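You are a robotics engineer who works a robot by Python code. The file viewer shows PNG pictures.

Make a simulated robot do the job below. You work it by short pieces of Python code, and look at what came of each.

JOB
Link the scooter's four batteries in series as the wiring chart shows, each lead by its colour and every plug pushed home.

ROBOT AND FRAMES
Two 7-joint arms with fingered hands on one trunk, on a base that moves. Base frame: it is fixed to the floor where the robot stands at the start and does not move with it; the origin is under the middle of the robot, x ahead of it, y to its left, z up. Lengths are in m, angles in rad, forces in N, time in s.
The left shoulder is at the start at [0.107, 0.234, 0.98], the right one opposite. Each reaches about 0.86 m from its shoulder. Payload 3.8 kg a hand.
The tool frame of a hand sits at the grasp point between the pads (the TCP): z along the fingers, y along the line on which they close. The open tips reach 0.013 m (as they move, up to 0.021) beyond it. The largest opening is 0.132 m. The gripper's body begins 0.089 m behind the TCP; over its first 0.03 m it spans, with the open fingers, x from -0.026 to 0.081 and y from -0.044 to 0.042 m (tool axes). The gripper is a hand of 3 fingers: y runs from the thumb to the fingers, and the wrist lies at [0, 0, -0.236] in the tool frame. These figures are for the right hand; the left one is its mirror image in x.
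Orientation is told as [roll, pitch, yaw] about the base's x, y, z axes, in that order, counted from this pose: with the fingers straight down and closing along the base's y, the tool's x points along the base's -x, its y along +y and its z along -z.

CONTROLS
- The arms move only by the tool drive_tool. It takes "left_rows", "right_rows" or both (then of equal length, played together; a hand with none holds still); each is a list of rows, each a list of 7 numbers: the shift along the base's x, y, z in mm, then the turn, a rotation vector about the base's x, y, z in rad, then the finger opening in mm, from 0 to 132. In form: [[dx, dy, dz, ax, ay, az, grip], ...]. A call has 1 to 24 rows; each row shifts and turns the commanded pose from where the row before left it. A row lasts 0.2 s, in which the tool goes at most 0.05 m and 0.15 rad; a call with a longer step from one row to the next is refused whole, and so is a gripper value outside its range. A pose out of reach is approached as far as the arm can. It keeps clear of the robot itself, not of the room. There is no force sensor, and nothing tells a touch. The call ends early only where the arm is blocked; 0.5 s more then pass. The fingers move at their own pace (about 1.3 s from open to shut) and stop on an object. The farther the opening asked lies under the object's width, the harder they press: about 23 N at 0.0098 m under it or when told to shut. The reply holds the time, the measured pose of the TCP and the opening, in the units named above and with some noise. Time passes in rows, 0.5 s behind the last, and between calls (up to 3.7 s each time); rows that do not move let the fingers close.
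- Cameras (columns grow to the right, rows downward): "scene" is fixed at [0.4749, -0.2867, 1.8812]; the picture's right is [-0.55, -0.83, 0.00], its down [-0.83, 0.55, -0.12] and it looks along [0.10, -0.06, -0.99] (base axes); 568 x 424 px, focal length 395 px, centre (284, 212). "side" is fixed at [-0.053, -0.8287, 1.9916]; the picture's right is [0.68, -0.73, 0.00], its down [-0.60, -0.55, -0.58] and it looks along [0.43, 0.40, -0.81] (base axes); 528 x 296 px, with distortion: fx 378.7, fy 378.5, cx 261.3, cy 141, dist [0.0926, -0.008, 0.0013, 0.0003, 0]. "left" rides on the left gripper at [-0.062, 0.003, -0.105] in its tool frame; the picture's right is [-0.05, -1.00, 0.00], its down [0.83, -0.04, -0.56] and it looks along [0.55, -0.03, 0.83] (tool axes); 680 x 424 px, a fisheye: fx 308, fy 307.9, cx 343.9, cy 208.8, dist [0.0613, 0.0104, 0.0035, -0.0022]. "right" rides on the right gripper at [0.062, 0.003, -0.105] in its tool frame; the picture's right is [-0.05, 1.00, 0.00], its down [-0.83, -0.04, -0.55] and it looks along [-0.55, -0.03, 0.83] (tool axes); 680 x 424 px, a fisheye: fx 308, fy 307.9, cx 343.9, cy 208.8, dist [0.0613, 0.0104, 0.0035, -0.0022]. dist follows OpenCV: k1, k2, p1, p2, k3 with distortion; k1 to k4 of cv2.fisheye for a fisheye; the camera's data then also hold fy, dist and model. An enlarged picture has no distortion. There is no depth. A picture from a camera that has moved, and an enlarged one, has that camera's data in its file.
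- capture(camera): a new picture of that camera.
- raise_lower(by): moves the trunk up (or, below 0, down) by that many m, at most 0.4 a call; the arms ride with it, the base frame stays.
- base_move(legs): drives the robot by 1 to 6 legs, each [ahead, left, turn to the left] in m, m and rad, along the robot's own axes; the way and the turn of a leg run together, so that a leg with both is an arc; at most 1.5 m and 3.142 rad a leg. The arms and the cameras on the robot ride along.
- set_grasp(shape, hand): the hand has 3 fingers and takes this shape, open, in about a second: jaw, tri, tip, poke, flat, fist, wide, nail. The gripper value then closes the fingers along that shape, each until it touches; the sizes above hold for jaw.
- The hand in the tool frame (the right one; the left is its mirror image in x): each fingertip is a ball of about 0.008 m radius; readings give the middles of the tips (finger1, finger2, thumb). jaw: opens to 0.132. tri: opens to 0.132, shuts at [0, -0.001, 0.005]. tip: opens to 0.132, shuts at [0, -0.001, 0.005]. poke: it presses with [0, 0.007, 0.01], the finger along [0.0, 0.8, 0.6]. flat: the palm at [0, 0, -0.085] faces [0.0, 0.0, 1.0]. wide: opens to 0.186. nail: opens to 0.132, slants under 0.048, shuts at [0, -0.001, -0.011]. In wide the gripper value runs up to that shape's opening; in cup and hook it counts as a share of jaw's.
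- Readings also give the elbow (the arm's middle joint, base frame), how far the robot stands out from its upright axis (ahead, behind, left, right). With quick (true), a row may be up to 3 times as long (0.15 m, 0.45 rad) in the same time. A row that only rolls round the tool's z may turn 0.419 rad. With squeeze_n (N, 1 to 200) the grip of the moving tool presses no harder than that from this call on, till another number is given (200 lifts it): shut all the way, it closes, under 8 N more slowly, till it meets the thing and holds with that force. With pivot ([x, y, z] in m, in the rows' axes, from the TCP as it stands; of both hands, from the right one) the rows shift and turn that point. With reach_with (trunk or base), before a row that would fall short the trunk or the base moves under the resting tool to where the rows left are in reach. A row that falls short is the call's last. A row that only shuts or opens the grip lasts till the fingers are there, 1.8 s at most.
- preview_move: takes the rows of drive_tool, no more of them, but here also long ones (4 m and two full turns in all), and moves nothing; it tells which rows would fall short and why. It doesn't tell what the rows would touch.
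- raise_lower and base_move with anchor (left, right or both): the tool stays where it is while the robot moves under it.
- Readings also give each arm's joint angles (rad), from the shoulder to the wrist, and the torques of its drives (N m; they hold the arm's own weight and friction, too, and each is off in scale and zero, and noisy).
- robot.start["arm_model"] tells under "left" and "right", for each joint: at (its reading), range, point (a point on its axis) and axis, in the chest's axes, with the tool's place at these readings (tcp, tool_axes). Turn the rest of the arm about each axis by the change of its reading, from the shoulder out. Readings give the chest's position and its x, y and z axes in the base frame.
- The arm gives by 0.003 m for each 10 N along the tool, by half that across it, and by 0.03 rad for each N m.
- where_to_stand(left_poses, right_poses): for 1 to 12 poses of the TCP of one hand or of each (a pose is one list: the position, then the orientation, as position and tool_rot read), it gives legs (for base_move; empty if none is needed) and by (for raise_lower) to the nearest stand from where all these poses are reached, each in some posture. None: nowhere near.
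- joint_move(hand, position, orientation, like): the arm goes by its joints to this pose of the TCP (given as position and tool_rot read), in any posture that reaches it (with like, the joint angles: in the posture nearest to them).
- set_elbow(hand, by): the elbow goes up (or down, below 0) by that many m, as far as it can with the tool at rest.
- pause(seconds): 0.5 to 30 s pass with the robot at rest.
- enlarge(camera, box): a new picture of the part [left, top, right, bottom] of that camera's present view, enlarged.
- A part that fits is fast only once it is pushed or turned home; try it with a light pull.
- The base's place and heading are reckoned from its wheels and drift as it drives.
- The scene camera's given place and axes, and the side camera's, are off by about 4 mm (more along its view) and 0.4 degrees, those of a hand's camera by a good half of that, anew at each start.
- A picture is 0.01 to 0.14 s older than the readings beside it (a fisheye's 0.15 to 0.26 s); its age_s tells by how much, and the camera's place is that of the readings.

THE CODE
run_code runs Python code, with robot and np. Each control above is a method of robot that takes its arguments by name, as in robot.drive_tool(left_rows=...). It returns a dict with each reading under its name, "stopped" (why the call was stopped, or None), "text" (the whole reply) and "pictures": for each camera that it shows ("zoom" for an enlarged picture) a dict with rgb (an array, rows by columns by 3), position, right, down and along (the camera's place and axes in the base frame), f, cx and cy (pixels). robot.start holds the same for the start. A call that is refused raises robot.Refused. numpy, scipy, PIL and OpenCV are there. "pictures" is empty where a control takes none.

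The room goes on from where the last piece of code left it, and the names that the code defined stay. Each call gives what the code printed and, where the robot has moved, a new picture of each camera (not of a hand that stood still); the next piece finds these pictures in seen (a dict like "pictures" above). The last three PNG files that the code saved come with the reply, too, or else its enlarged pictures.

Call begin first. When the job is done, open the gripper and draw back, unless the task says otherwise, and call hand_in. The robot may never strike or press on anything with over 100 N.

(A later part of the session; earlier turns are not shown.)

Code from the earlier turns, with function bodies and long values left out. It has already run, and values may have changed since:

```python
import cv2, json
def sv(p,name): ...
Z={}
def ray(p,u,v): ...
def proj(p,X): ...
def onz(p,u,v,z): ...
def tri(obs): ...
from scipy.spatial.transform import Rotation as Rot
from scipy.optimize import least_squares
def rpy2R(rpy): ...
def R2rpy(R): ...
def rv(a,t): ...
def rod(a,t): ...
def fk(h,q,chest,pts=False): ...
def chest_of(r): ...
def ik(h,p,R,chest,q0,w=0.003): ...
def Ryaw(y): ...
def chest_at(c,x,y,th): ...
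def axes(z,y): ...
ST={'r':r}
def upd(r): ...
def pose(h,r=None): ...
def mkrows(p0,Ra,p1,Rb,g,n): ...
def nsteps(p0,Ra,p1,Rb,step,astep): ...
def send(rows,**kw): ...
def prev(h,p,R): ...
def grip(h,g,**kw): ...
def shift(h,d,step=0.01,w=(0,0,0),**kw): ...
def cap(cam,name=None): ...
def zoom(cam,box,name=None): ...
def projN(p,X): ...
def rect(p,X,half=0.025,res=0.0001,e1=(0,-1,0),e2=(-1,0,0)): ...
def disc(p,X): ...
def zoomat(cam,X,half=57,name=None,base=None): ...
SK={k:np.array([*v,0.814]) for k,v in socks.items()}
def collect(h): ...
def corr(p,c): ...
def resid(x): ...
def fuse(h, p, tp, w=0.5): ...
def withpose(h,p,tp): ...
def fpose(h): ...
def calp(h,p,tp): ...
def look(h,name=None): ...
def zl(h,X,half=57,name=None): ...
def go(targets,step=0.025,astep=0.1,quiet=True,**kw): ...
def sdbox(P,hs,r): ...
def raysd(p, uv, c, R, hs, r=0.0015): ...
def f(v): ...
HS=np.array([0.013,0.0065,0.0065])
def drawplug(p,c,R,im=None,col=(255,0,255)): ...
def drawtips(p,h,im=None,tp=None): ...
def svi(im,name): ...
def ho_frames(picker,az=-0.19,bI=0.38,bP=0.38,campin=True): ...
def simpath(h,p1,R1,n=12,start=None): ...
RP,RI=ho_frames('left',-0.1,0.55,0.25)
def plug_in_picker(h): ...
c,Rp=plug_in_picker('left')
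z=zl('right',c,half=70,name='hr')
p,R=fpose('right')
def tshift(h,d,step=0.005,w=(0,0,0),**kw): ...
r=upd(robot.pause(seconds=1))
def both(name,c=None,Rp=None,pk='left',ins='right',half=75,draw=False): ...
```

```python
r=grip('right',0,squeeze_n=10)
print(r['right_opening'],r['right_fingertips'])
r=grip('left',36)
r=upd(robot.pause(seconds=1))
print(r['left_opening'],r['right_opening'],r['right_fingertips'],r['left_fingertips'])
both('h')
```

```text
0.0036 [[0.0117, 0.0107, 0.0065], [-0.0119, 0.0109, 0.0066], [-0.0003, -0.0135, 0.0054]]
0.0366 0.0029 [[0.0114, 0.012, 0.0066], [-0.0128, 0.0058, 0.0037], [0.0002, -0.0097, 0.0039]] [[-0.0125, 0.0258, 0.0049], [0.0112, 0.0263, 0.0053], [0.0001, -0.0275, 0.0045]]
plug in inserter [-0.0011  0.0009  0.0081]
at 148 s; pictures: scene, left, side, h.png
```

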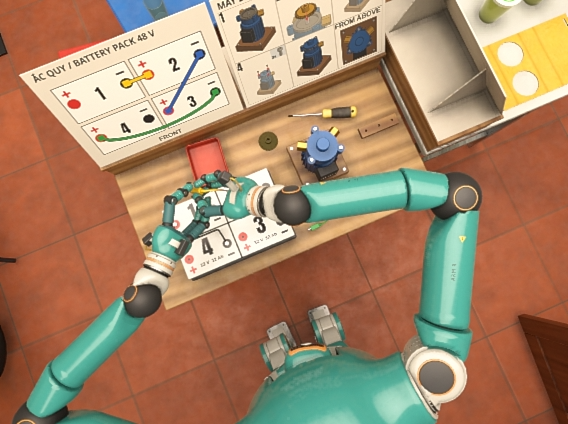

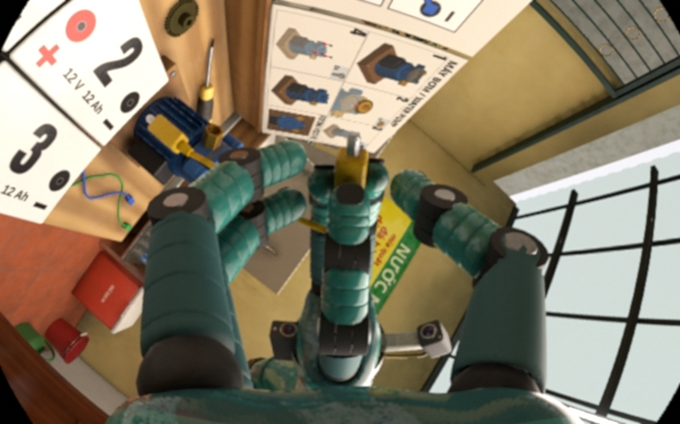

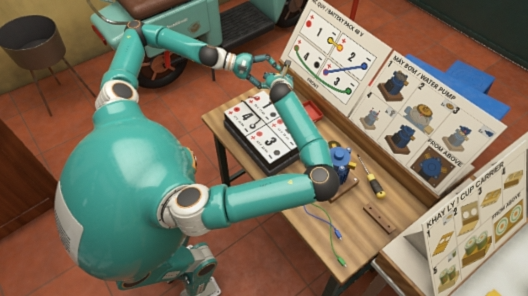

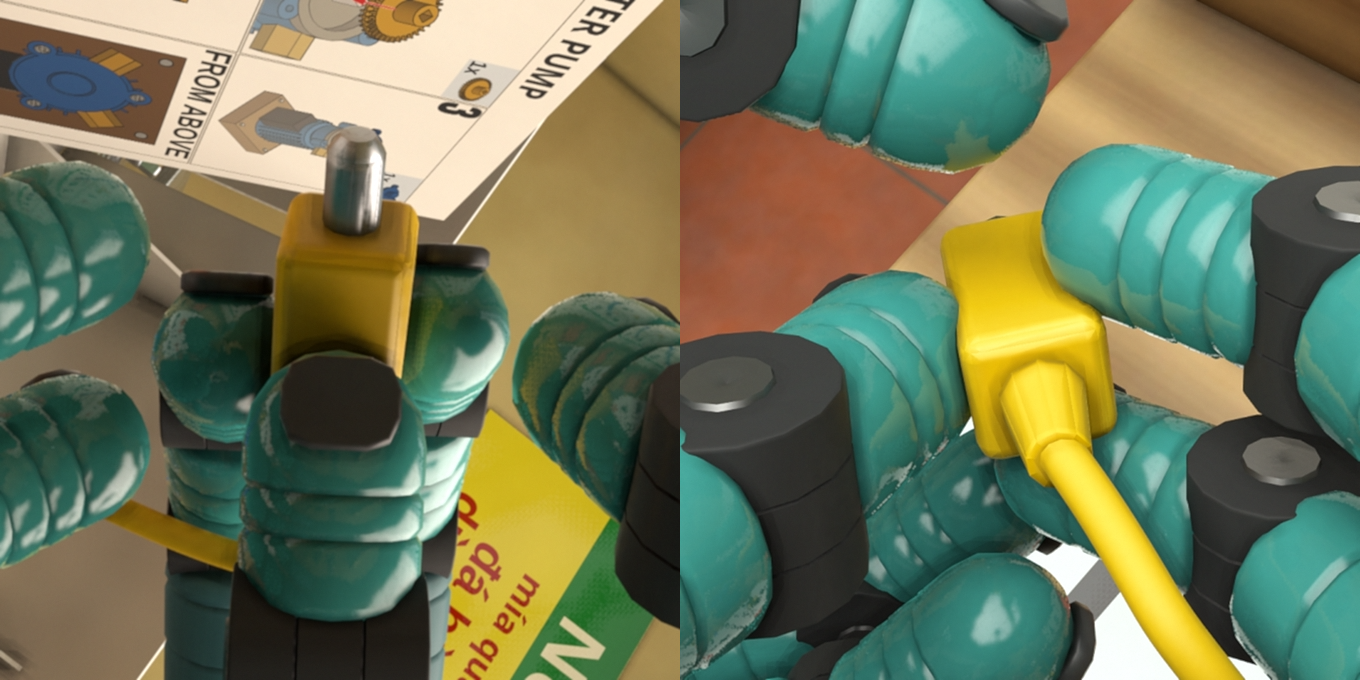

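```python
tshift('left',[0,0,-0.06],step=0.008)
r=upd(robot.pause(seconds=1))
print(r['right_opening'],r['right_fingertips'])
def plug_in_ins(h,off=(0.0005,0.002,0.009)):
    p,R=fpose(h); return p+R@np.array(off),np.c_[R[:,2],R[:,0],R[:,1]]
c,Rp=plug_in_ins('right')
both('h',c,Rp,half=57)
```

```text
0.003 [[0.0114, 0.012, 0.0066], [-0.0122, 0.0076, 0.0043], [0.0002, -0.0097, 0.0039]]
plug in inserter [0.0005 0.002  0.009 ]
at 151 s; pictures: scene, left, side, h.png
```

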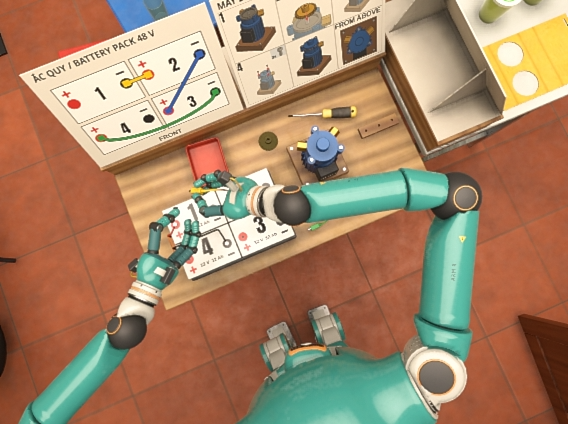

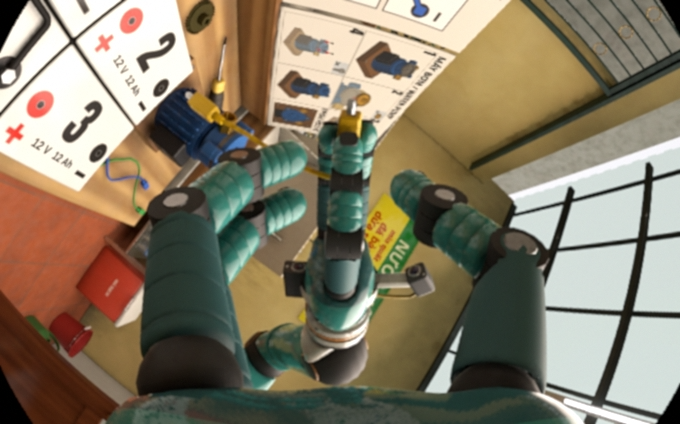

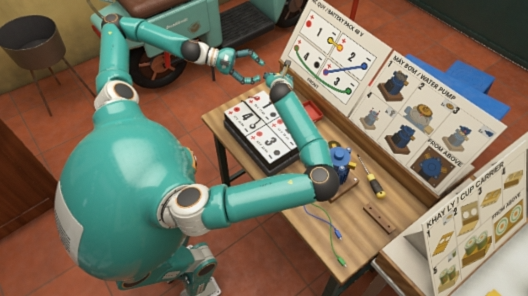

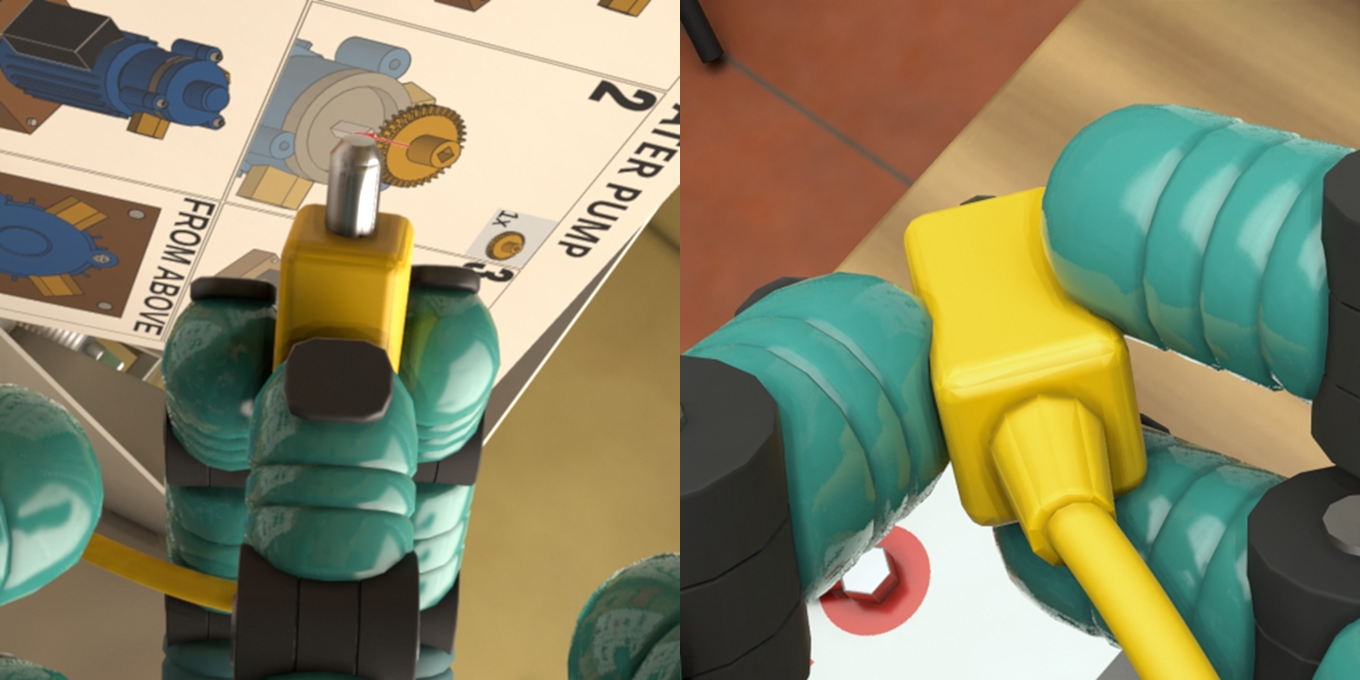

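```python
def cmask(p,col):
    hsv=cv2.cvtColor(cv2.GaussianBlur(np.asarray(p['rgb']).astype('uint8'),(3,3),0),cv2.COLOR_RGB2HSV).astype(int); Hh,Sa,V=hsv[...,0]*2,hsv[...,1],hsv[...,2]
    m={'yellow':(Hh>38)&(Hh<66)&(Sa>140)&(V>35)|(Hh>50)&(Hh<66)&(Sa>70)&(V>225),'blue':(Hh>205)&(Hh<250)&(Sa>55)&(V>35),'green':(Hh>80)&(Hh<145)&(Sa>70)&(V>30)}[col]
    m=cv2.morphologyEx(m.astype('uint8'),cv2.MORPH_OPEN,np.ones((5,5),'uint8')); m=cv2.morphologyEx(m,cv2.MORPH_CLOSE,np.ones((5,5),'uint8'))
    occ=((Hh>140)&(Hh<200)&(Sa>50))|((V<70)&(Sa<90))
    return m,occ
_th=np.linspace(0,2*np.pi,16,endpoint=False); _ci=np.c_[0*_th,np.cos(_th),np.sin(_th)]
RB=0.0015
V_BODY=np.array([[i,j,k] for i in(-1,1) for j in(-1,1) for k in(-1,1)])*(HS-RB)
V_REL=np.r_[_ci*0.0037+[-0.013,0,0],_ci*0.0026+[-0.023,0,0]]
V_PIN=np.r_[_ci*0.0026+[0.013,0,0],_ci*0.0026+[0.0207,0,0],_ci*0.0014+[0.0228,0,0]]
def sdpoly(P,U):
    Hl=P[cv2.convexHull(P.astype('float32'),returnPoints=False).ravel()]; A=Hl; B=np.roll(Hl,-1,0); e=B-A
    w=U[:,None]-A[None]; t=np.clip((w*e).sum(-1)/np.maximum((e*e).sum(-1),1e-9),0,1); d=np.linalg.norm(w-t[...,None]*e,axis=-1).min(1)
    cr=e[None,:,0]*w[...,1]-e[None,:,1]*w[...,0]; ins=(cr>=0).all(1)|(cr<=0).all(1)
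    return np.where(ins,-d,d)
def sds(p,c,R,U):
    k=((c-p['position'])@p['along'])/p['f']*1000   # mm per px
    return sdpoly(projN(p,c+V_BODY@R.T),U)*k-RB*1000, sdpoly(projN(p,c+V_REL@R.T),U)*k, sdpoly(projN(p,c+V_PIN@R.T),U)*k
def outline(p,c,R,col=(255,0,255),im=None):
    im=np.ascontiguousarray(np.asarray(p['rgb']).astype('uint8')).copy() if im is None else im
    k=p['f']/((c-p['position'])@p['along']); Pb=projN(p,c+V_BODY@R.T); Pb=(Pb[:,None]+_ci[None,:,1:]*RB*k).reshape(-1,2)
    for P in (Pb,projN(p,c+V_REL@R.T),projN(p,c+V_PIN@R.T)):
        cv2.polylines(im,[np.round(cv2.convexHull(P.astype('float32'))*8).astype('int32')],True,col,1,cv2.LINE_AA,3)
    return im
def fitplug(views,col,c,R,pins=None,sig=(0.004,0.25),camsig=0.0006,name='f',flat=False,gates=(4,2,1,0.6)):
    D=[]
    for p in views:
        m,occ=cmask(p,col); cs,_=cv2.findContours(m,cv2.RETR_EXTERNAL,cv2.CHAIN_APPROX_NONE)
        U=np.vstack([q[:,0] for q in cs])[::4]; U=U[(U>2).all(1)&(U[:,0]<m.shape[1]-3)&(U[:,1]<m.shape[0]-3)]
        near=cv2.blur(occ.astype('float32'),(13,13))[U[:,1],U[:,0]]>0.08
        D.append((U+0.5,near))
    n=len(views); c0,R0_=np.array(c,float),R.copy(); v=np.zeros(6+3*n)
    def un(v): return c0+v[:3]*0.001,R0_@Rot.from_rotvec(v[3:6]*0.05).as_matrix(),[dict(p,position=p['position']+v[6+3*i:9+3*i]*0.001) for i,p in enumerate(views)]
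    cs_=np.repeat(np.broadcast_to(camsig,(n,)),3)
    for gate in gates:
        cc,RR,PP=un(v); sel=[]
        for p,(U,near) in zip(PP,D):
            b,rl,pn=sds(p,cc,RR,U); d=np.minimum(b,rl); k=p['f']/((cc-p['position'])@p['along'])/1000
            far=np.linalg.norm(U-projN(p,cc-RR[:,0]*0.026),axis=1)>3.5*k
            sel.append((abs(d)<gate)&(pn>0.5)&far&~(near&(d<-min(0.35*gate,0.5)-0.1)))
        def f(v):
            cc,RR,PP=un(v); out=[]
            for i,(p,(U,near),s_) in enumerate(zip(PP,D,sel)):
                if s_.sum():
                    b,rl,pn=sds(p,cc,RR,U[s_]); d=np.minimum(b,rl)+0.03; sc=gate*0.3
                    d=np.sign(d)*sc*np.sqrt(np.log1p((d/sc)**2)); out.append(d/0.3*np.where(near[s_]&(d<0),0.5,1))
                if pins and pins.get(i) is not None:
                    out.append(sds(p,cc,RR,np.array(pins[i],float))[2]/0.12)
            out+=[v[:3]*0.001/sig[0],v[3:6]*0.05/sig[1],v[6:]*0.001/cs_]
            if flat is not False: out+=[[(cc[2]-flat)/0.0002,RR[2,0]/0.01,RR[2,1]/0.01]]
            return np.concatenate(out)
        s_=least_squares(f,v,diff_step=None,x_scale=1.0,max_nfev=25); v=s_.x
    cc,RR,PP=un(v); ims=[]
    for p,(U,near),s1 in zip(PP,D,sel):
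        im=outline(p,cc,RR)
        for u in U[s1]: cv2.circle(im,tuple(u.astype(int).tolist()),1,(0,0,0),-1)
        ims.append(im)
    if name: svi(np.hstack(ims),name)
    sd=np.sqrt(np.diag(np.linalg.inv(s_.jac.T@s_.jac)))
    print('fit pts',[int(s1.sum()) for s1 in sel],'cost',round(s_.cost,1),'sd mm',sd[:3].round(2),'rad',(sd[3:6]*0.05).round(3),'cam shift',v[6:].round(1))
    return cc,RR
def intool(h,c,R):
    p,Rt=fpose(h); return Rt.T@(c-p),Rt.T@R
c1,R1=fitplug([Z['hp'],Z['hi']],'yellow',c,Rp@rv([0,1,0],0.15),camsig=[0.001,0.0001])
print(intool('right',c1,R1))
```

```text
fit pts [69, 133] cost 10.7 sd mm [0.19 0.31 0.46] rad [0.009 0.005 0.01 ] cam shift [-0.2 -0.2  0.3  0.   0.  -0. ]
(array([0.0007, 0.0023, 0.0078]), array([[ 0.0396,  0.9873,  0.1539],
       [-0.127 , -0.1478,  0.9808],
       [ 0.9911, -0.0584,  0.1195]]))
at 151 s; pictures: f.png
```

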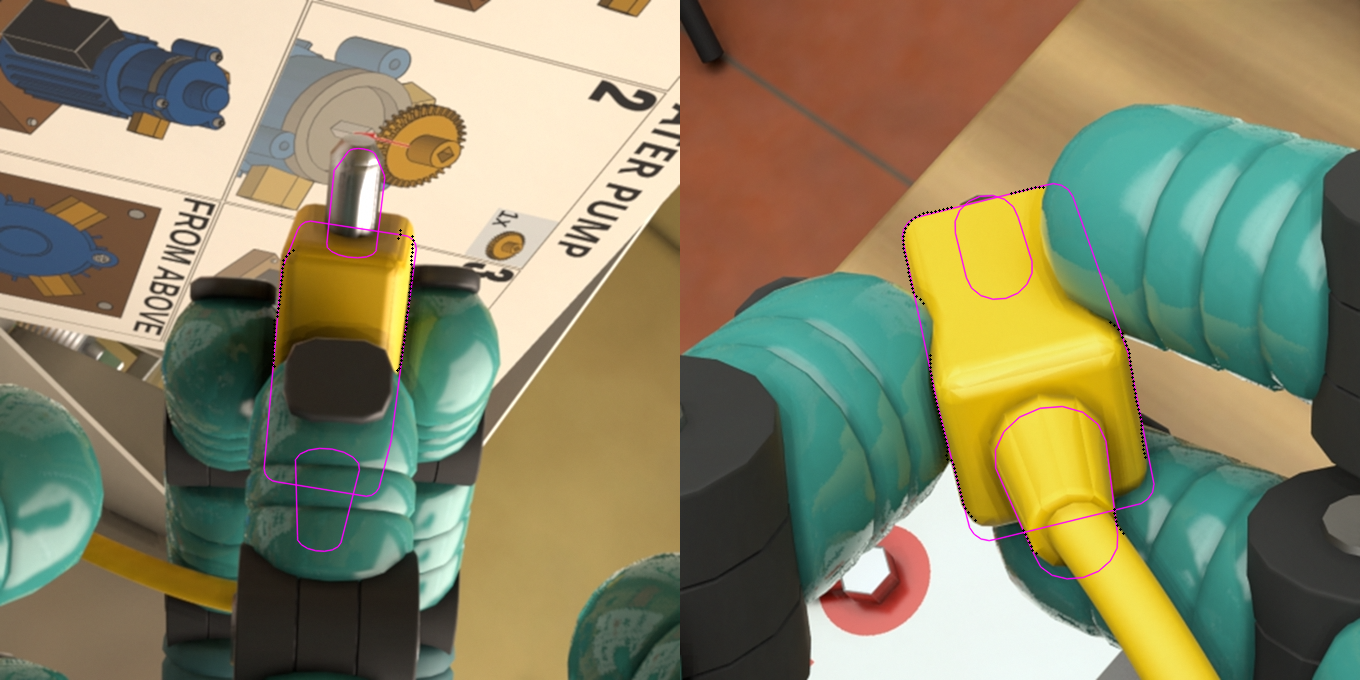

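```python
PO,RO=intool('right',c1,R1)
def align_tool(yaw,axis_tool):
    R=Ryaw(yaw); a=R@axis_tool; w=np.cross(a,[0,0,-1.]); n=np.linalg.norm(w)
    return (rv(w,np.arcsin(n)) if n>1e-6 else np.eye(3))@R
Rins=align_tool(-1.76,RO[:,0])
zh=np.r_[RP[:2,2],0]; zh/=np.linalg.norm(zh)
Pobs=SK['1-']-zh*0.13+[0,0,0.08]
print(prev('left',Pobs,RP)); print(prev('right',[0.672,-0.26,1.0],Rins))
go({'right':([0.672,-0.26,1.0],Rins),'left':(Pobs+[0,0,0.03],RP)},step=0.015,astep=0.09,quiet=False)
r=upd(robot.pause(seconds=1))
print(r['right_opening'],r['right_fingertips'])
p,R=fpose('right')
a=zl('left',p-[0,0,0.05],half=110); b=zl('right',p-[0,0,0.03],half=110); svi(np.hstack([a['rgb'],b['rgb']]),'h'); Z['a']=a; Z['b']=b
```

```text
every row is in reach
left fingertips at the last pose, as now bent (base frame): [[0.608, -0.094, 0.891], [0.593, -0.108, 0.903], [0.63, -0.093, 0.941]]
every row is in reach
right fingertips at the last pose, as now bent (base frame): [[0.687, -0.251, 0.995], [0.678, -0.274, 0.997], [0.663, -0.258, 0.995]]
right at [ 0.6741 -0.2606  1.0005] err mm [ 2.1 -0.6  0.5] rad [-0.004  0.    -0.003] q [2.3, 0.6, -1.47, 1.23, 1.79, -1.58, 1.11] open 0.0024
left at [ 0.6102 -0.0936  0.9496] err mm [-1.3 -0.4  0. ] rad [ 0.004 -0.001  0.007] q [0.43, 1.45, -0.22, 2.42, -2.66, 0.3, 1.41] open 0.0368
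0.0026 [[0.0114, 0.012, 0.0066], [-0.0125, 0.005, 0.0046], [0.0002, -0.0097, 0.0039]]
at 156 s; pictures: scene, right, left, side, h.png
```

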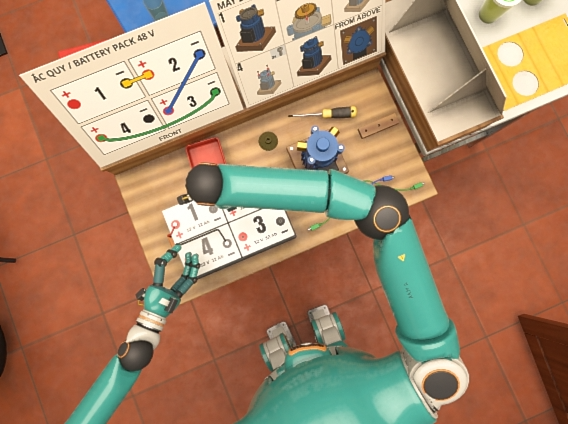

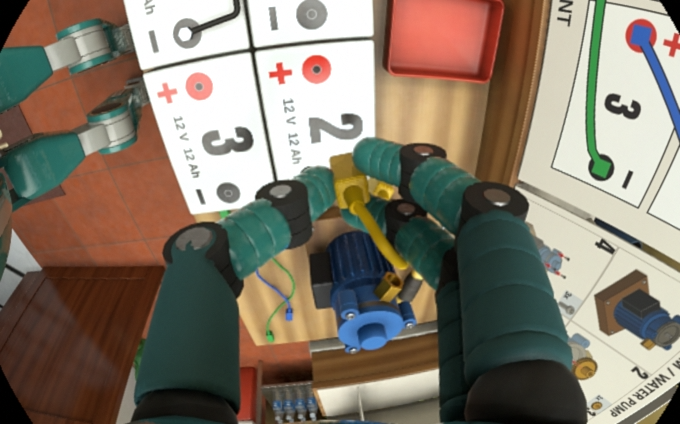

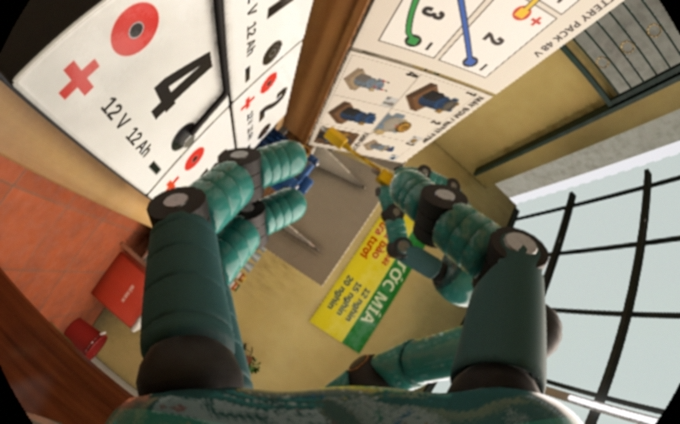

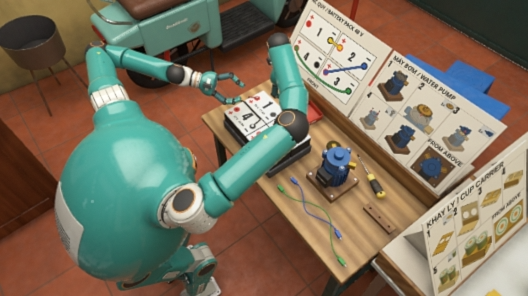

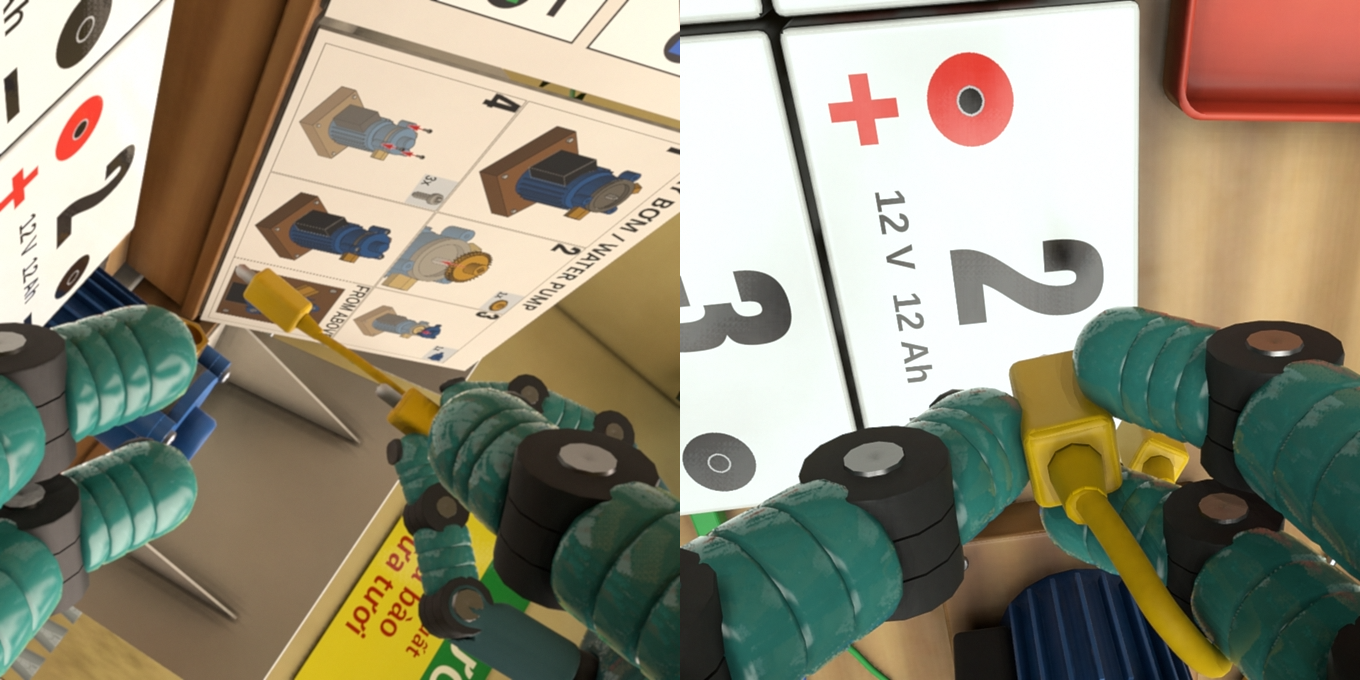

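```python
X,e=tri([(Z['a'],275,298),(Z['b'],478,462)]); print(X,e,X-fpose('right')[0])
print(ST['r']['left_elbow'],ST['r']['right_elbow'])
```

```text
[ 0.6997 -0.3266  0.9163] [0.0006103093872624116, 0.0006103093872624289] [ 0.0256 -0.0662 -0.0841]
[0.3392, 0.3588, 1.0297] [0.4446, -0.4658, 1.2156]
at 156 s; pictures: none, as the robot has not moved
```

```python
def tip_tool(): return PO+RO[:,0]*0.0228
def tcp_for(tip,R): return np.array(tip)-R@tip_tool()
go({'right':([0.644,-0.262,0.952],Rins)},step=0.012)
go({'right':([0.660,-0.238,0.922],Rins)},step=0.008)
go({'right':(tcp_for(SK['1-']+[0,0,0.012],Rins),Rins)},step=0.008,quiet=False)
r=upd(robot.pause(seconds=0.5))
print(r['right_opening'],r['right_fingertips'])
a=zl('left',SK['1-']+[0,0,0.02],half=57); b=zl('right',SK['1-']+[0,0,0.015],half=70); svi(np.hstack([a['rgb'],b['rgb']]),'h'); Z['a']=a; Z['b']=b
```

```text
right at [ 0.6815 -0.2002  0.8814] err mm [-0.8 -0.4 -0.4] rad [ 0.001  0.001 -0.   ] q [2.15, 0.39, -1.55, 1.13, 1.69, -1.41, 1.19] open 0.0009
0.0009 [[0.0123, 0.0107, 0.0059], [-0.0125, 0.005, 0.0046], [-0.0001, -0.0072, 0.0028]]
at 161 s; pictures: scene, right, side, h.png
```

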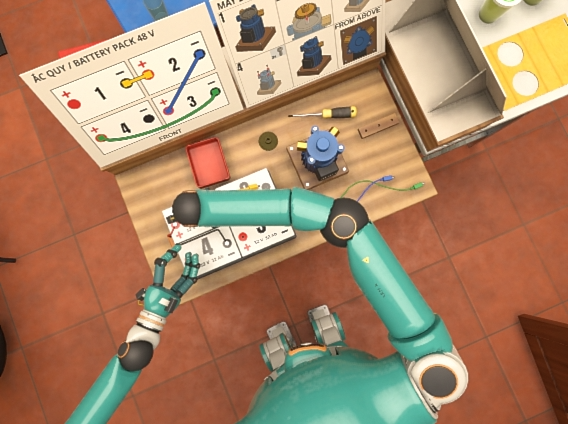

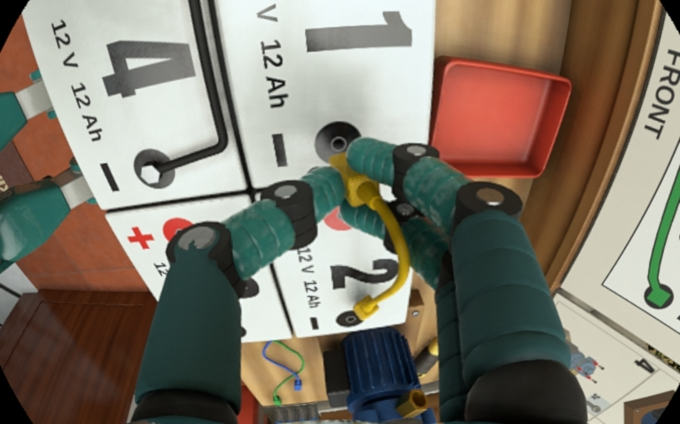

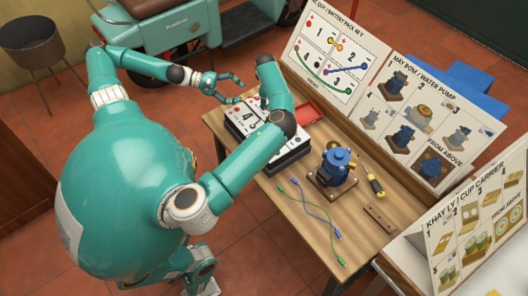

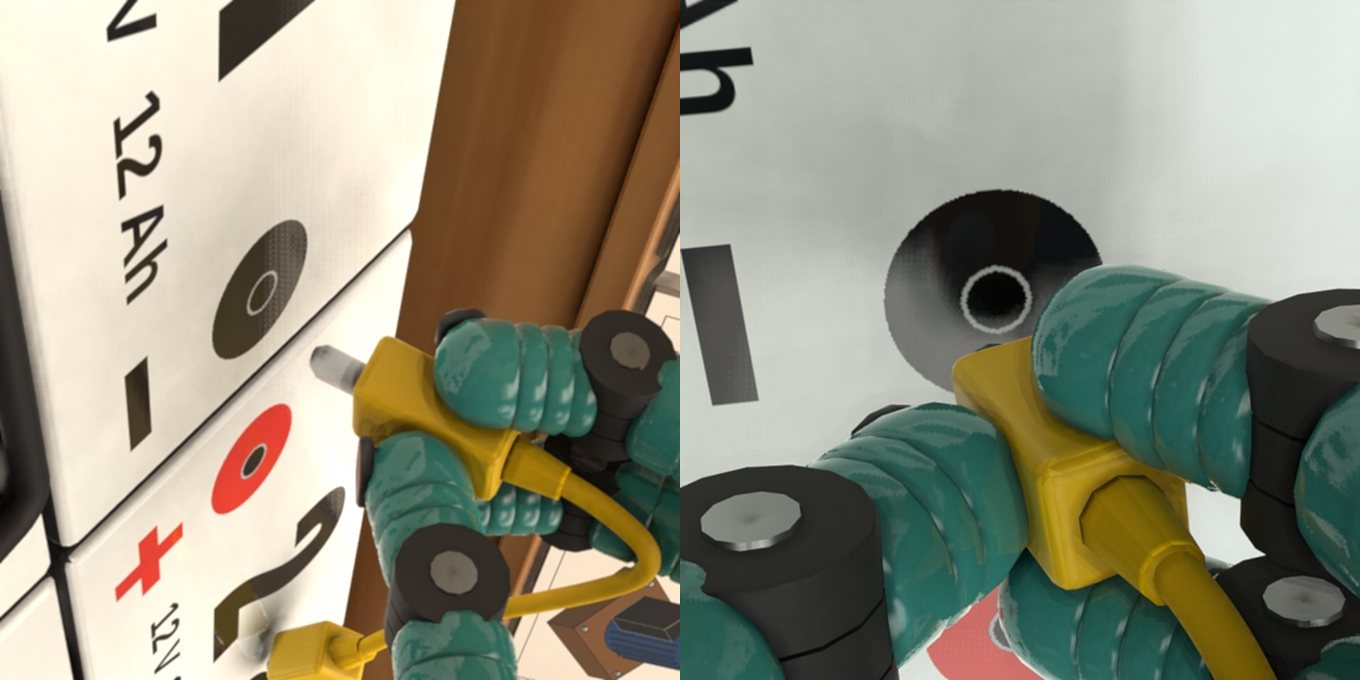

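```python
def register(p,k,uv=None,pts=None):
    # shift the camera across its ray so that the socket's centre falls on the measured pixel
    X=SK[k]
    if uv is None:
        Xc,rad,res,sc=disc2(p,X); uv=projN(p,Xc)
    o,d=ray(p,*uv); v=X-o; e=v-d*(v@d); print('  reg',k,(e*1000).round(2))
    return dict(p,position=p['position']+e)
def disc2(p,X):
    # outer edge of the printed disc, only where white lies outside; fixed radius
    from scipy.ndimage import map_coordinates,gaussian_filter1d
    im,W=rect(p,X,0.028,0.0002); g=im.astype('float32').min(2); n=g.shape[0]//2; c=np.array([n,n],float); rad=12.2/0.2
    for win in (28,10,6):
        rs=np.arange(rad-win,rad+win,0.25); P=[]
        for t in np.linspace(0,2*np.pi,120,endpoint=False):
            pr=map_coordinates(g,[c[1]+rs*np.sin(t),c[0]+rs*np.cos(t)],order=1,mode='nearest'); dd=gaussian_filter1d(pr,4,order=1); j=dd.argmax()
            if dd[j]>0.8 and pr[min(j+12,len(pr)-1)]>0.7*np.percentile(g,90): P.append(c+rs[j]*np.array([np.cos(t),np.sin(t)]))
        P=np.array(P); s=least_squares(lambda v:np.r_[np.hypot(*(P-v[:2]).T)-v[2],(v[2]-61)*1.0],[*c,rad],loss='cauchy',f_scale=win/8); c=s.x[:2]; rad=s.x[2]
    e=np.hypot(*(P-c).T)-rad; ok=abs(e)<1
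    print('  disc n',ok.sum(),'r',round(rad*0.2,2))
    return np.array(X)+(c[0]-n)*0.0002*np.array([0,-1,0])+(c[1]-n)*0.0002*np.array([-1,0,0]),rad*0.2,e[ok].std()*0.2,ok.sum()
import inspect
_old=fitplug
def fitplug(views,col,c,R,pins=None,body=None,sig=(0.004,0.25),camsig=0.0006,name='f',flat=False,gates=(4,2,1,0.6),nearcut=True):
    D=[]
    for p in views:
        m,occ=cmask(p,col); cs,_=cv2.findContours(m,cv2.RETR_EXTERNAL,cv2.CHAIN_APPROX_NONE)
        U=np.vstack([q[:,0] for q in cs])[::4]; U=U[(U>2).all(1)&(U[:,0]<m.shape[1]-3)&(U[:,1]<m.shape[0]-3)]
        near=cv2.blur(occ.astype('float32'),(13,13))[U[:,1],U[:,0]]>0.08
        D.append((U+0.5,near))
    n=len(views); c0,R0_=np.array(c,float),R.copy(); v=np.zeros(6+3*n)
    def un(v): return c0+v[:3]*0.001,R0_@Rot.from_rotvec(v[3:6]*0.05).as_matrix(),[dict(p,position=p['position']+v[6+3*i:9+3*i]*0.001) for i,p in enumerate(views)]
    cs_=np.repeat(np.broadcast_to(camsig,(n,)),3)
    for gi,gate in enumerate(gates):
        cc,RR,PP=un(v); sel=[]
        for p,(U,near) in zip(PP,D):
            b,rl,pn=sds(p,cc,RR,U); d=np.minimum(b,rl); k=p['f']/((cc-p['position'])@p['along'])/1000
            far=np.linalg.norm(U-projN(p,cc-RR[:,0]*0.026),axis=1)>3.5*k
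            sel.append((abs(d)<gate)&(pn>0.5)&far&~(near&(d<-max(0.5*gate,0.4))))
        def f(v):
            cc,RR,PP=un(v); out=[]
            for i,(p,(U,near),s_) in enumerate(zip(PP,D,sel)):
                if s_.sum():
                    b,rl,pn=sds(p,cc,RR,U[s_]); d=np.minimum(b,rl)+0.03; sc=gate*0.3
                    d=np.sign(d)*sc*np.sqrt(np.log1p((d/sc)**2)); out.append(d/0.3*np.where(near[s_]&(d<0),0.5,1))
                if pins and pins.get(i) is not None: out.append(sds(p,cc,RR,np.array(pins[i],float))[2]/0.12)
                if body and body.get(i) is not None: out.append(sds(p,cc,RR,np.array(body[i],float))[0]/0.12)
            out+=[v[:3]*0.001/sig[0],v[3:6]*0.05/sig[1],v[6:]*0.001/cs_]
            if flat is not False: out+=[[(cc[2]-flat)/0.0002,RR[2,0]/0.01,RR[2,1]/0.01]]
            return np.concatenate(out)
        s_=least_squares(f,v,x_scale=1.0,max_nfev=25); v=s_.x
    cc,RR,PP=un(v); ims=[]
    for p,(U,near),s1 in zip(PP,D,sel):
        im=outline(p,cc,RR)
        for u in U[s1]: cv2.circle(im,tuple(u.astype(int).tolist()),1,(0,0,0),-1)
        ims.append(im)
    if name: svi(np.hstack(ims),name)
    sd=np.sqrt(np.diag(np.linalg.inv(s_.jac.T@s_.jac)))
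    print('fit pts',[int(s1.sum()) for s1 in sel],'cost',round(s_.cost,1),'sd mm',sd[:3].round(2),'rad',(sd[3:6]*0.05).round(3),'cam shift',v[6:].round(1))
    return cc,RR
A_=register(Z['a'],'1-'); B_=register(Z['b'],'1-')
p,R=fpose('right'); c0=p+R@(PO+[0,0.003,0]); Rp0=R@rv([1,0,0],0.2)@RO
c1,R1=fitplug([A_,B_],'yellow',c0,Rp0,camsig=0.0002,pins={0:[(312,352),(310,366),(335,347),(330,384)]})
def report(k,c1,R1):
    tip=c1+R1[:,0]*0.0228; print('tip-socket mm',((tip-SK[k])*1000).round(2),'axis',R1[:,0].round(3),'tilt deg',np.degrees(np.arccos(-R1[2,0])).round(1)); return tip
tip=report('1-',c1,R1); print(intool('right',c1,R1))
```

```text
disc n 120 r 12.05
  reg 1- [ 0.12 -0.34  0.91]
  disc n 77 r 12.2
  reg 1- [ 0.71  0.39 -0.18]
fit pts [67, 42] cost 16.4 sd mm [0.18 0.34 0.27] rad [0.024 0.008 0.017] cam shift [-0.1 -0.1  0.   0.1  0.1 -0. ]
tip-socket mm [-2.78 -0.71 12.6 ] axis [-0.224 -0.    -0.975] tilt deg 12.9
(array([0.0015, 0.0051, 0.0085]), array([[-0.0063,  0.9637,  0.2671],
       [-0.3416, -0.2531,  0.9051],
       [ 0.9398, -0.0856,  0.3308]]))
at 163 s; pictures: f.png
```

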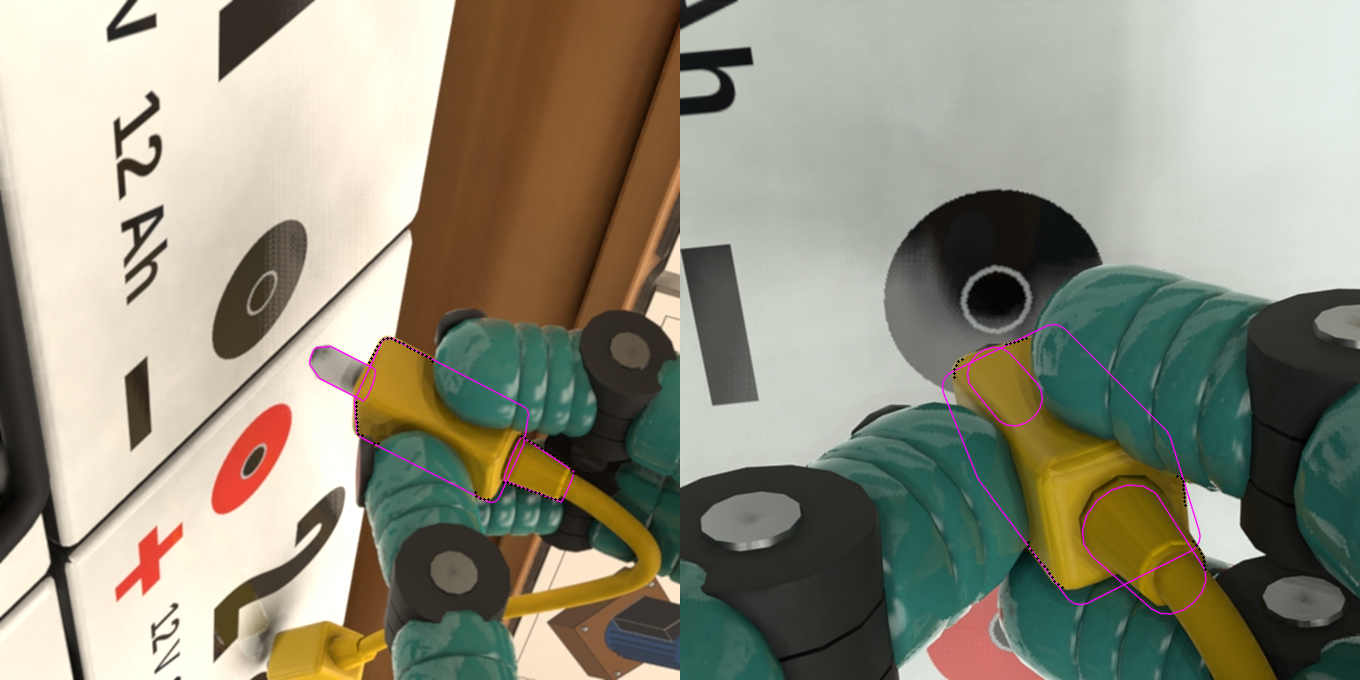

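```python
c1,R1=fitplug([A_,B_],'yellow',c1,R1,camsig=0.0002,pins={0:[(312,352),(310,366),(335,347),(330,384)]},body={1:[(395,588),(435,573),(305,348),(345,338),(273,375)]},gates=(1.5,1,0.6),name=None)
tip=report('1-',c1,R1)
def correct(h,k,c1,R1,height,step=0.004,rot=True):
    p,R=fpose(h); tip=c1+R1[:,0]*0.0228
    w=np.cross(R1[:,0],[0,0,-1.]); n=np.linalg.norm(w); Q=rv(w,np.arcsin(n)) if rot else np.eye(3); wv=Rot.from_matrix(Q).as_rotvec()
    tgt=SK[k]+[0,0,height]; pn=tgt+Q@(p-tip)
    shift(h,pn-p,step=step,w=wv)
    return tgt+Q@(c1-tip),Q@R1
def measure(h,o,k,col,c0,R0_,**kw):
    upd(robot.pause(seconds=0.5))
    a=zl(o,SK[k]+[0,0,0.015],half=57); b=zl(h,SK[k]+[0,0,0.015],half=70); Z['a']=a; Z['b']=b
    svi(np.hstack([a['rgb'],b['rgb']]),'h')
    global A_,B_
    A_=register(a,k)
    try: B_=register(b,k)
    except Exception as e: print('no disc',e); B_=b
    c1,R1=fitplug([A_,B_],col,c0,R0_,camsig=0.0002,**kw); report(k,c1,R1)
    print(ST['r'][h+'_opening'],ST['r'][h+'_fingertips'])
    return c1,R1
c1,R1=correct('right','1-',c1,R1,0.003)
c1,R1=measure('right','left','1-','yellow',c1,R1,gates=(2.5,1.5,1,0.6))
```

```text
fit pts [63, 72] cost 25.9 sd mm [0.17 0.3  0.26] rad [0.018 0.005 0.007] cam shift [ 0.1  0.1 -0.1 -0.1 -0.1  0.1]
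tip-socket mm [-2.09 -1.59 12.13] axis [-0.194 -0.048 -0.98 ] tilt deg 11.5
  disc n 58 r 12.14
  reg 1- [ 0.17 -0.31  0.89]
  disc n 24 r 13.01
  reg 1- [1.39 0.13 0.18]
fit pts [57, 73] cost 14.5 sd mm [0.2  0.33 0.29] rad [0.021 0.007 0.011] cam shift [ 0.2  0.1 -0.  -0.2 -0.1  0. ]
tip-socket mm [0.5  1.68 2.38] axis [-0.008  0.019 -1.   ] tilt deg 1.2
0.0008 [[0.0123, 0.0107, 0.0059], [-0.0125, 0.005, 0.0046], [-0.0001, -0.0072, 0.0028]]
at 164 s; pictures: scene, right, side, h.png, f.png
```

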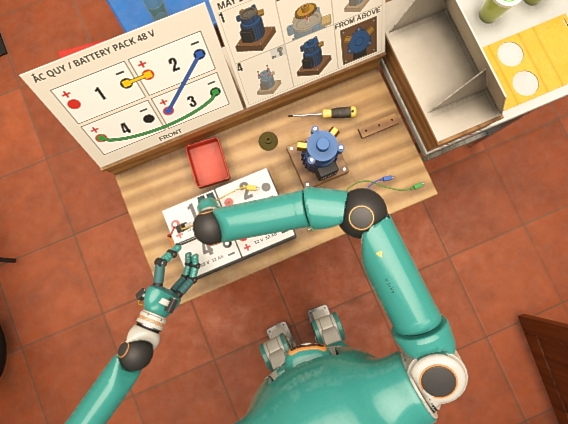

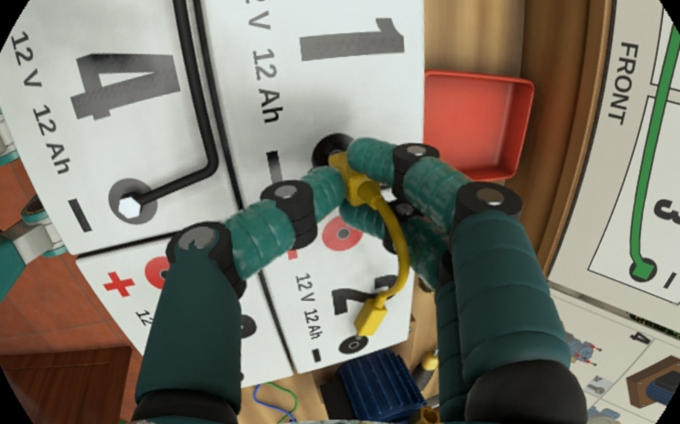

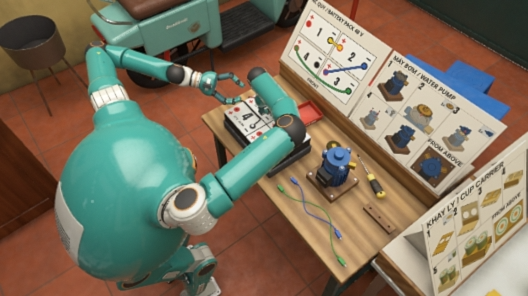

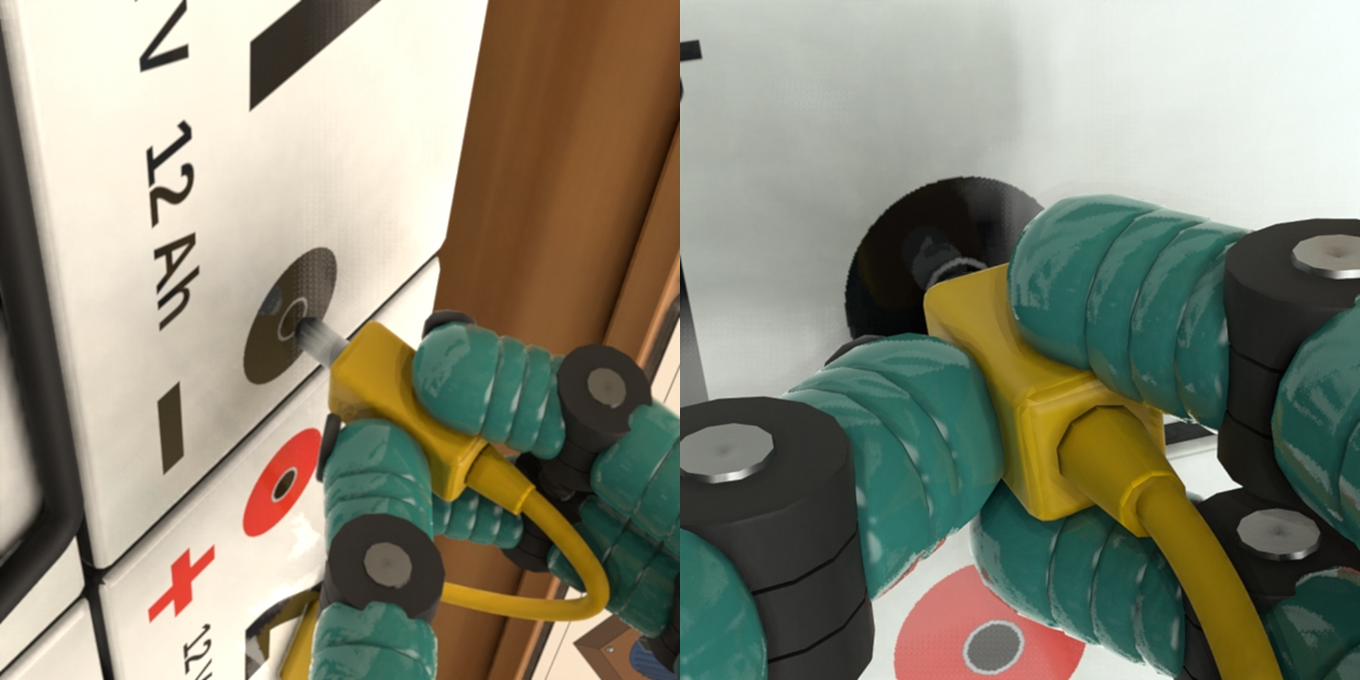

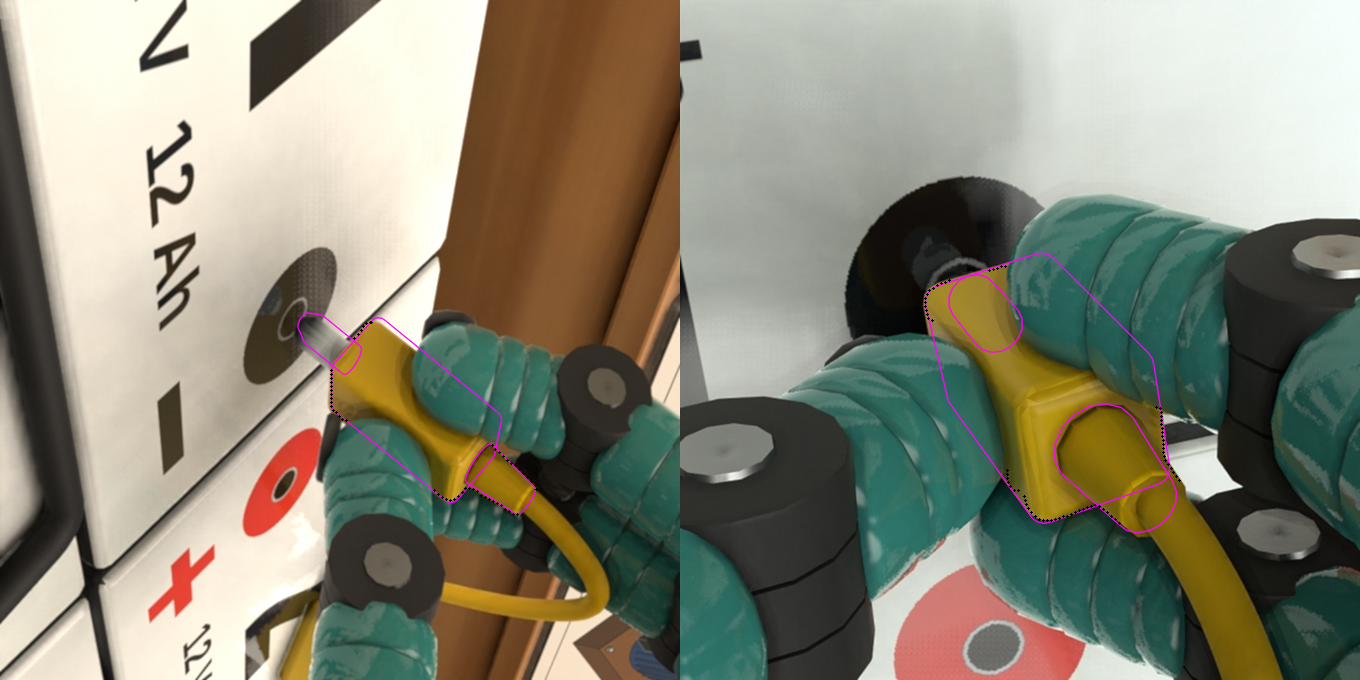

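```python
def disc2(p,X,R_=12.15):
    from scipy.ndimage import map_coordinates,gaussian_filter1d
    im,W=rect(p,X,0.028,0.0002); f_=im.astype('float32'); g=f_.min(2); sat=(f_.max(2)-g)/np.maximum(f_.max(2),1); n=g.shape[0]//2; c=np.array([n,n],float); rad=R_/0.2
    for win in (22,10,6):
        rs=np.arange(rad-win,rad+win,0.25); P=[]
        for t in np.linspace(0,2*np.pi,180,endpoint=False):
            pr=map_coordinates(g,[c[1]+rs*np.sin(t),c[0]+rs*np.cos(t)],order=1,mode='nearest'); dd=gaussian_filter1d(pr,4,order=1); j=dd.argmax()
            q=c+(rs[j]+5)*np.array([np.cos(t),np.sin(t)]); qi=np.round(q).astype(int); q2=np.round(c+(rs[j]-5)*np.array([np.cos(t),np.sin(t)])).astype(int)
            hue_ok=not(f_[q2[1],q2[0],1]>f_[q2[1],q2[0],0]+20 or (f_[q2[1],q2[0],1]>f_[q2[1],q2[0],2]+45) or f_[q2[1],q2[0],2]>f_[q2[1],q2[0],0]+30)
            if dd[j]>0.6 and sat[qi[1],qi[0]]<0.22 and g[qi[1],qi[0]]>90 and hue_ok: P.append(c+rs[j]*np.array([np.cos(t),np.sin(t)]))
        P=np.array(P); s=least_squares(lambda v:np.hypot(*(P-v).T)-rad,c,loss='cauchy',f_scale=win/10); c=s.x
    e=np.hypot(*(P-c).T)-rad; ok=abs(e)<1.2
    print('  disc n',ok.sum(),'of',len(P),'res',round(e[ok].std()*0.2,2))
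    return np.array(X)+(c[0]-n)*0.0002*np.array([0,-1,0])+(c[1]-n)*0.0002*np.array([-1,0,0]),rad*0.2,e[ok].std()*0.2,ok.sum()
def drawsock(p,k,im):
    t=np.linspace(0,2*np.pi,60)
    for r_ in (0.01215,0.0035):
        P=projN(p,SK[k]+np.c_[np.cos(t),np.sin(t),0*t]*r_); cv2.polylines(im,[np.round(P*8).astype('int32')],True,(0,255,255),1,cv2.LINE_AA,3)
    P=projN(p,SK[k]+np.array([[0,0,0],[0,0,0.04]])); cv2.polylines(im,[np.round(P*8).astype('int32')],False,(0,255,255),1,cv2.LINE_AA,3)
    return im
def crop(p,X,hw=113,s=3):
    u,v=projN(p,X); u0,v0=int(u-hw),int(v-hw); M=np.array([[s,0,-u0*s],[0,s,-v0*s]],float)
    q=dict(p,f=p['f']*s,cx=(p['cx']-u0)*s,cy=(p['cy']-v0)*s); q['rgb']=cv2.warpAffine(np.asarray(p['rgb']).astype('uint8'),M,(2*hw*s,2*hw*s),flags=cv2.INTER_CUBIC); return q
A_=register(Z['a'],'1-'); B_=register(Z['b'],'1-')
c1,R1=fitplug([A_,B_],'yellow',c1,R1,camsig=0.0002,gates=(1.5,1,0.6),body={0:[(385,326),(400,337),(345,349),(358,333)]},name=None); report('1-',c1,R1)
def closeup(k,c1,R1,name='f'):
    a=crop(A_,SK[k]+[0,0,0.008]); b=crop(B_,SK[k]+[0,0,0.008],170,2)
    a_=drawsock(a,k,outline(a,c1,R1)); b_=drawsock(b,k,outline(b,c1,R1)); svi(np.hstack([a_,b_[:678]]),name)
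closeup('1-',c1,R1)
```

```text
disc n 168 of 176 res 0.07
  reg 1- [ 0.12 -0.33  0.89]
  disc n 79 of 80 res 0.04
  reg 1- [ 0.94 -0.56  0.42]
fit pts [58, 77] cost 19.9 sd mm [0.19 0.33 0.29] rad [0.025 0.008 0.012] cam shift [ 0.1  0.1 -0.  -0.1 -0.1  0. ]
tip-socket mm [0.17 0.74 1.89] axis [-0.013  0.023 -1.   ] tilt deg 1.5
at 164 s; pictures: f.png
```

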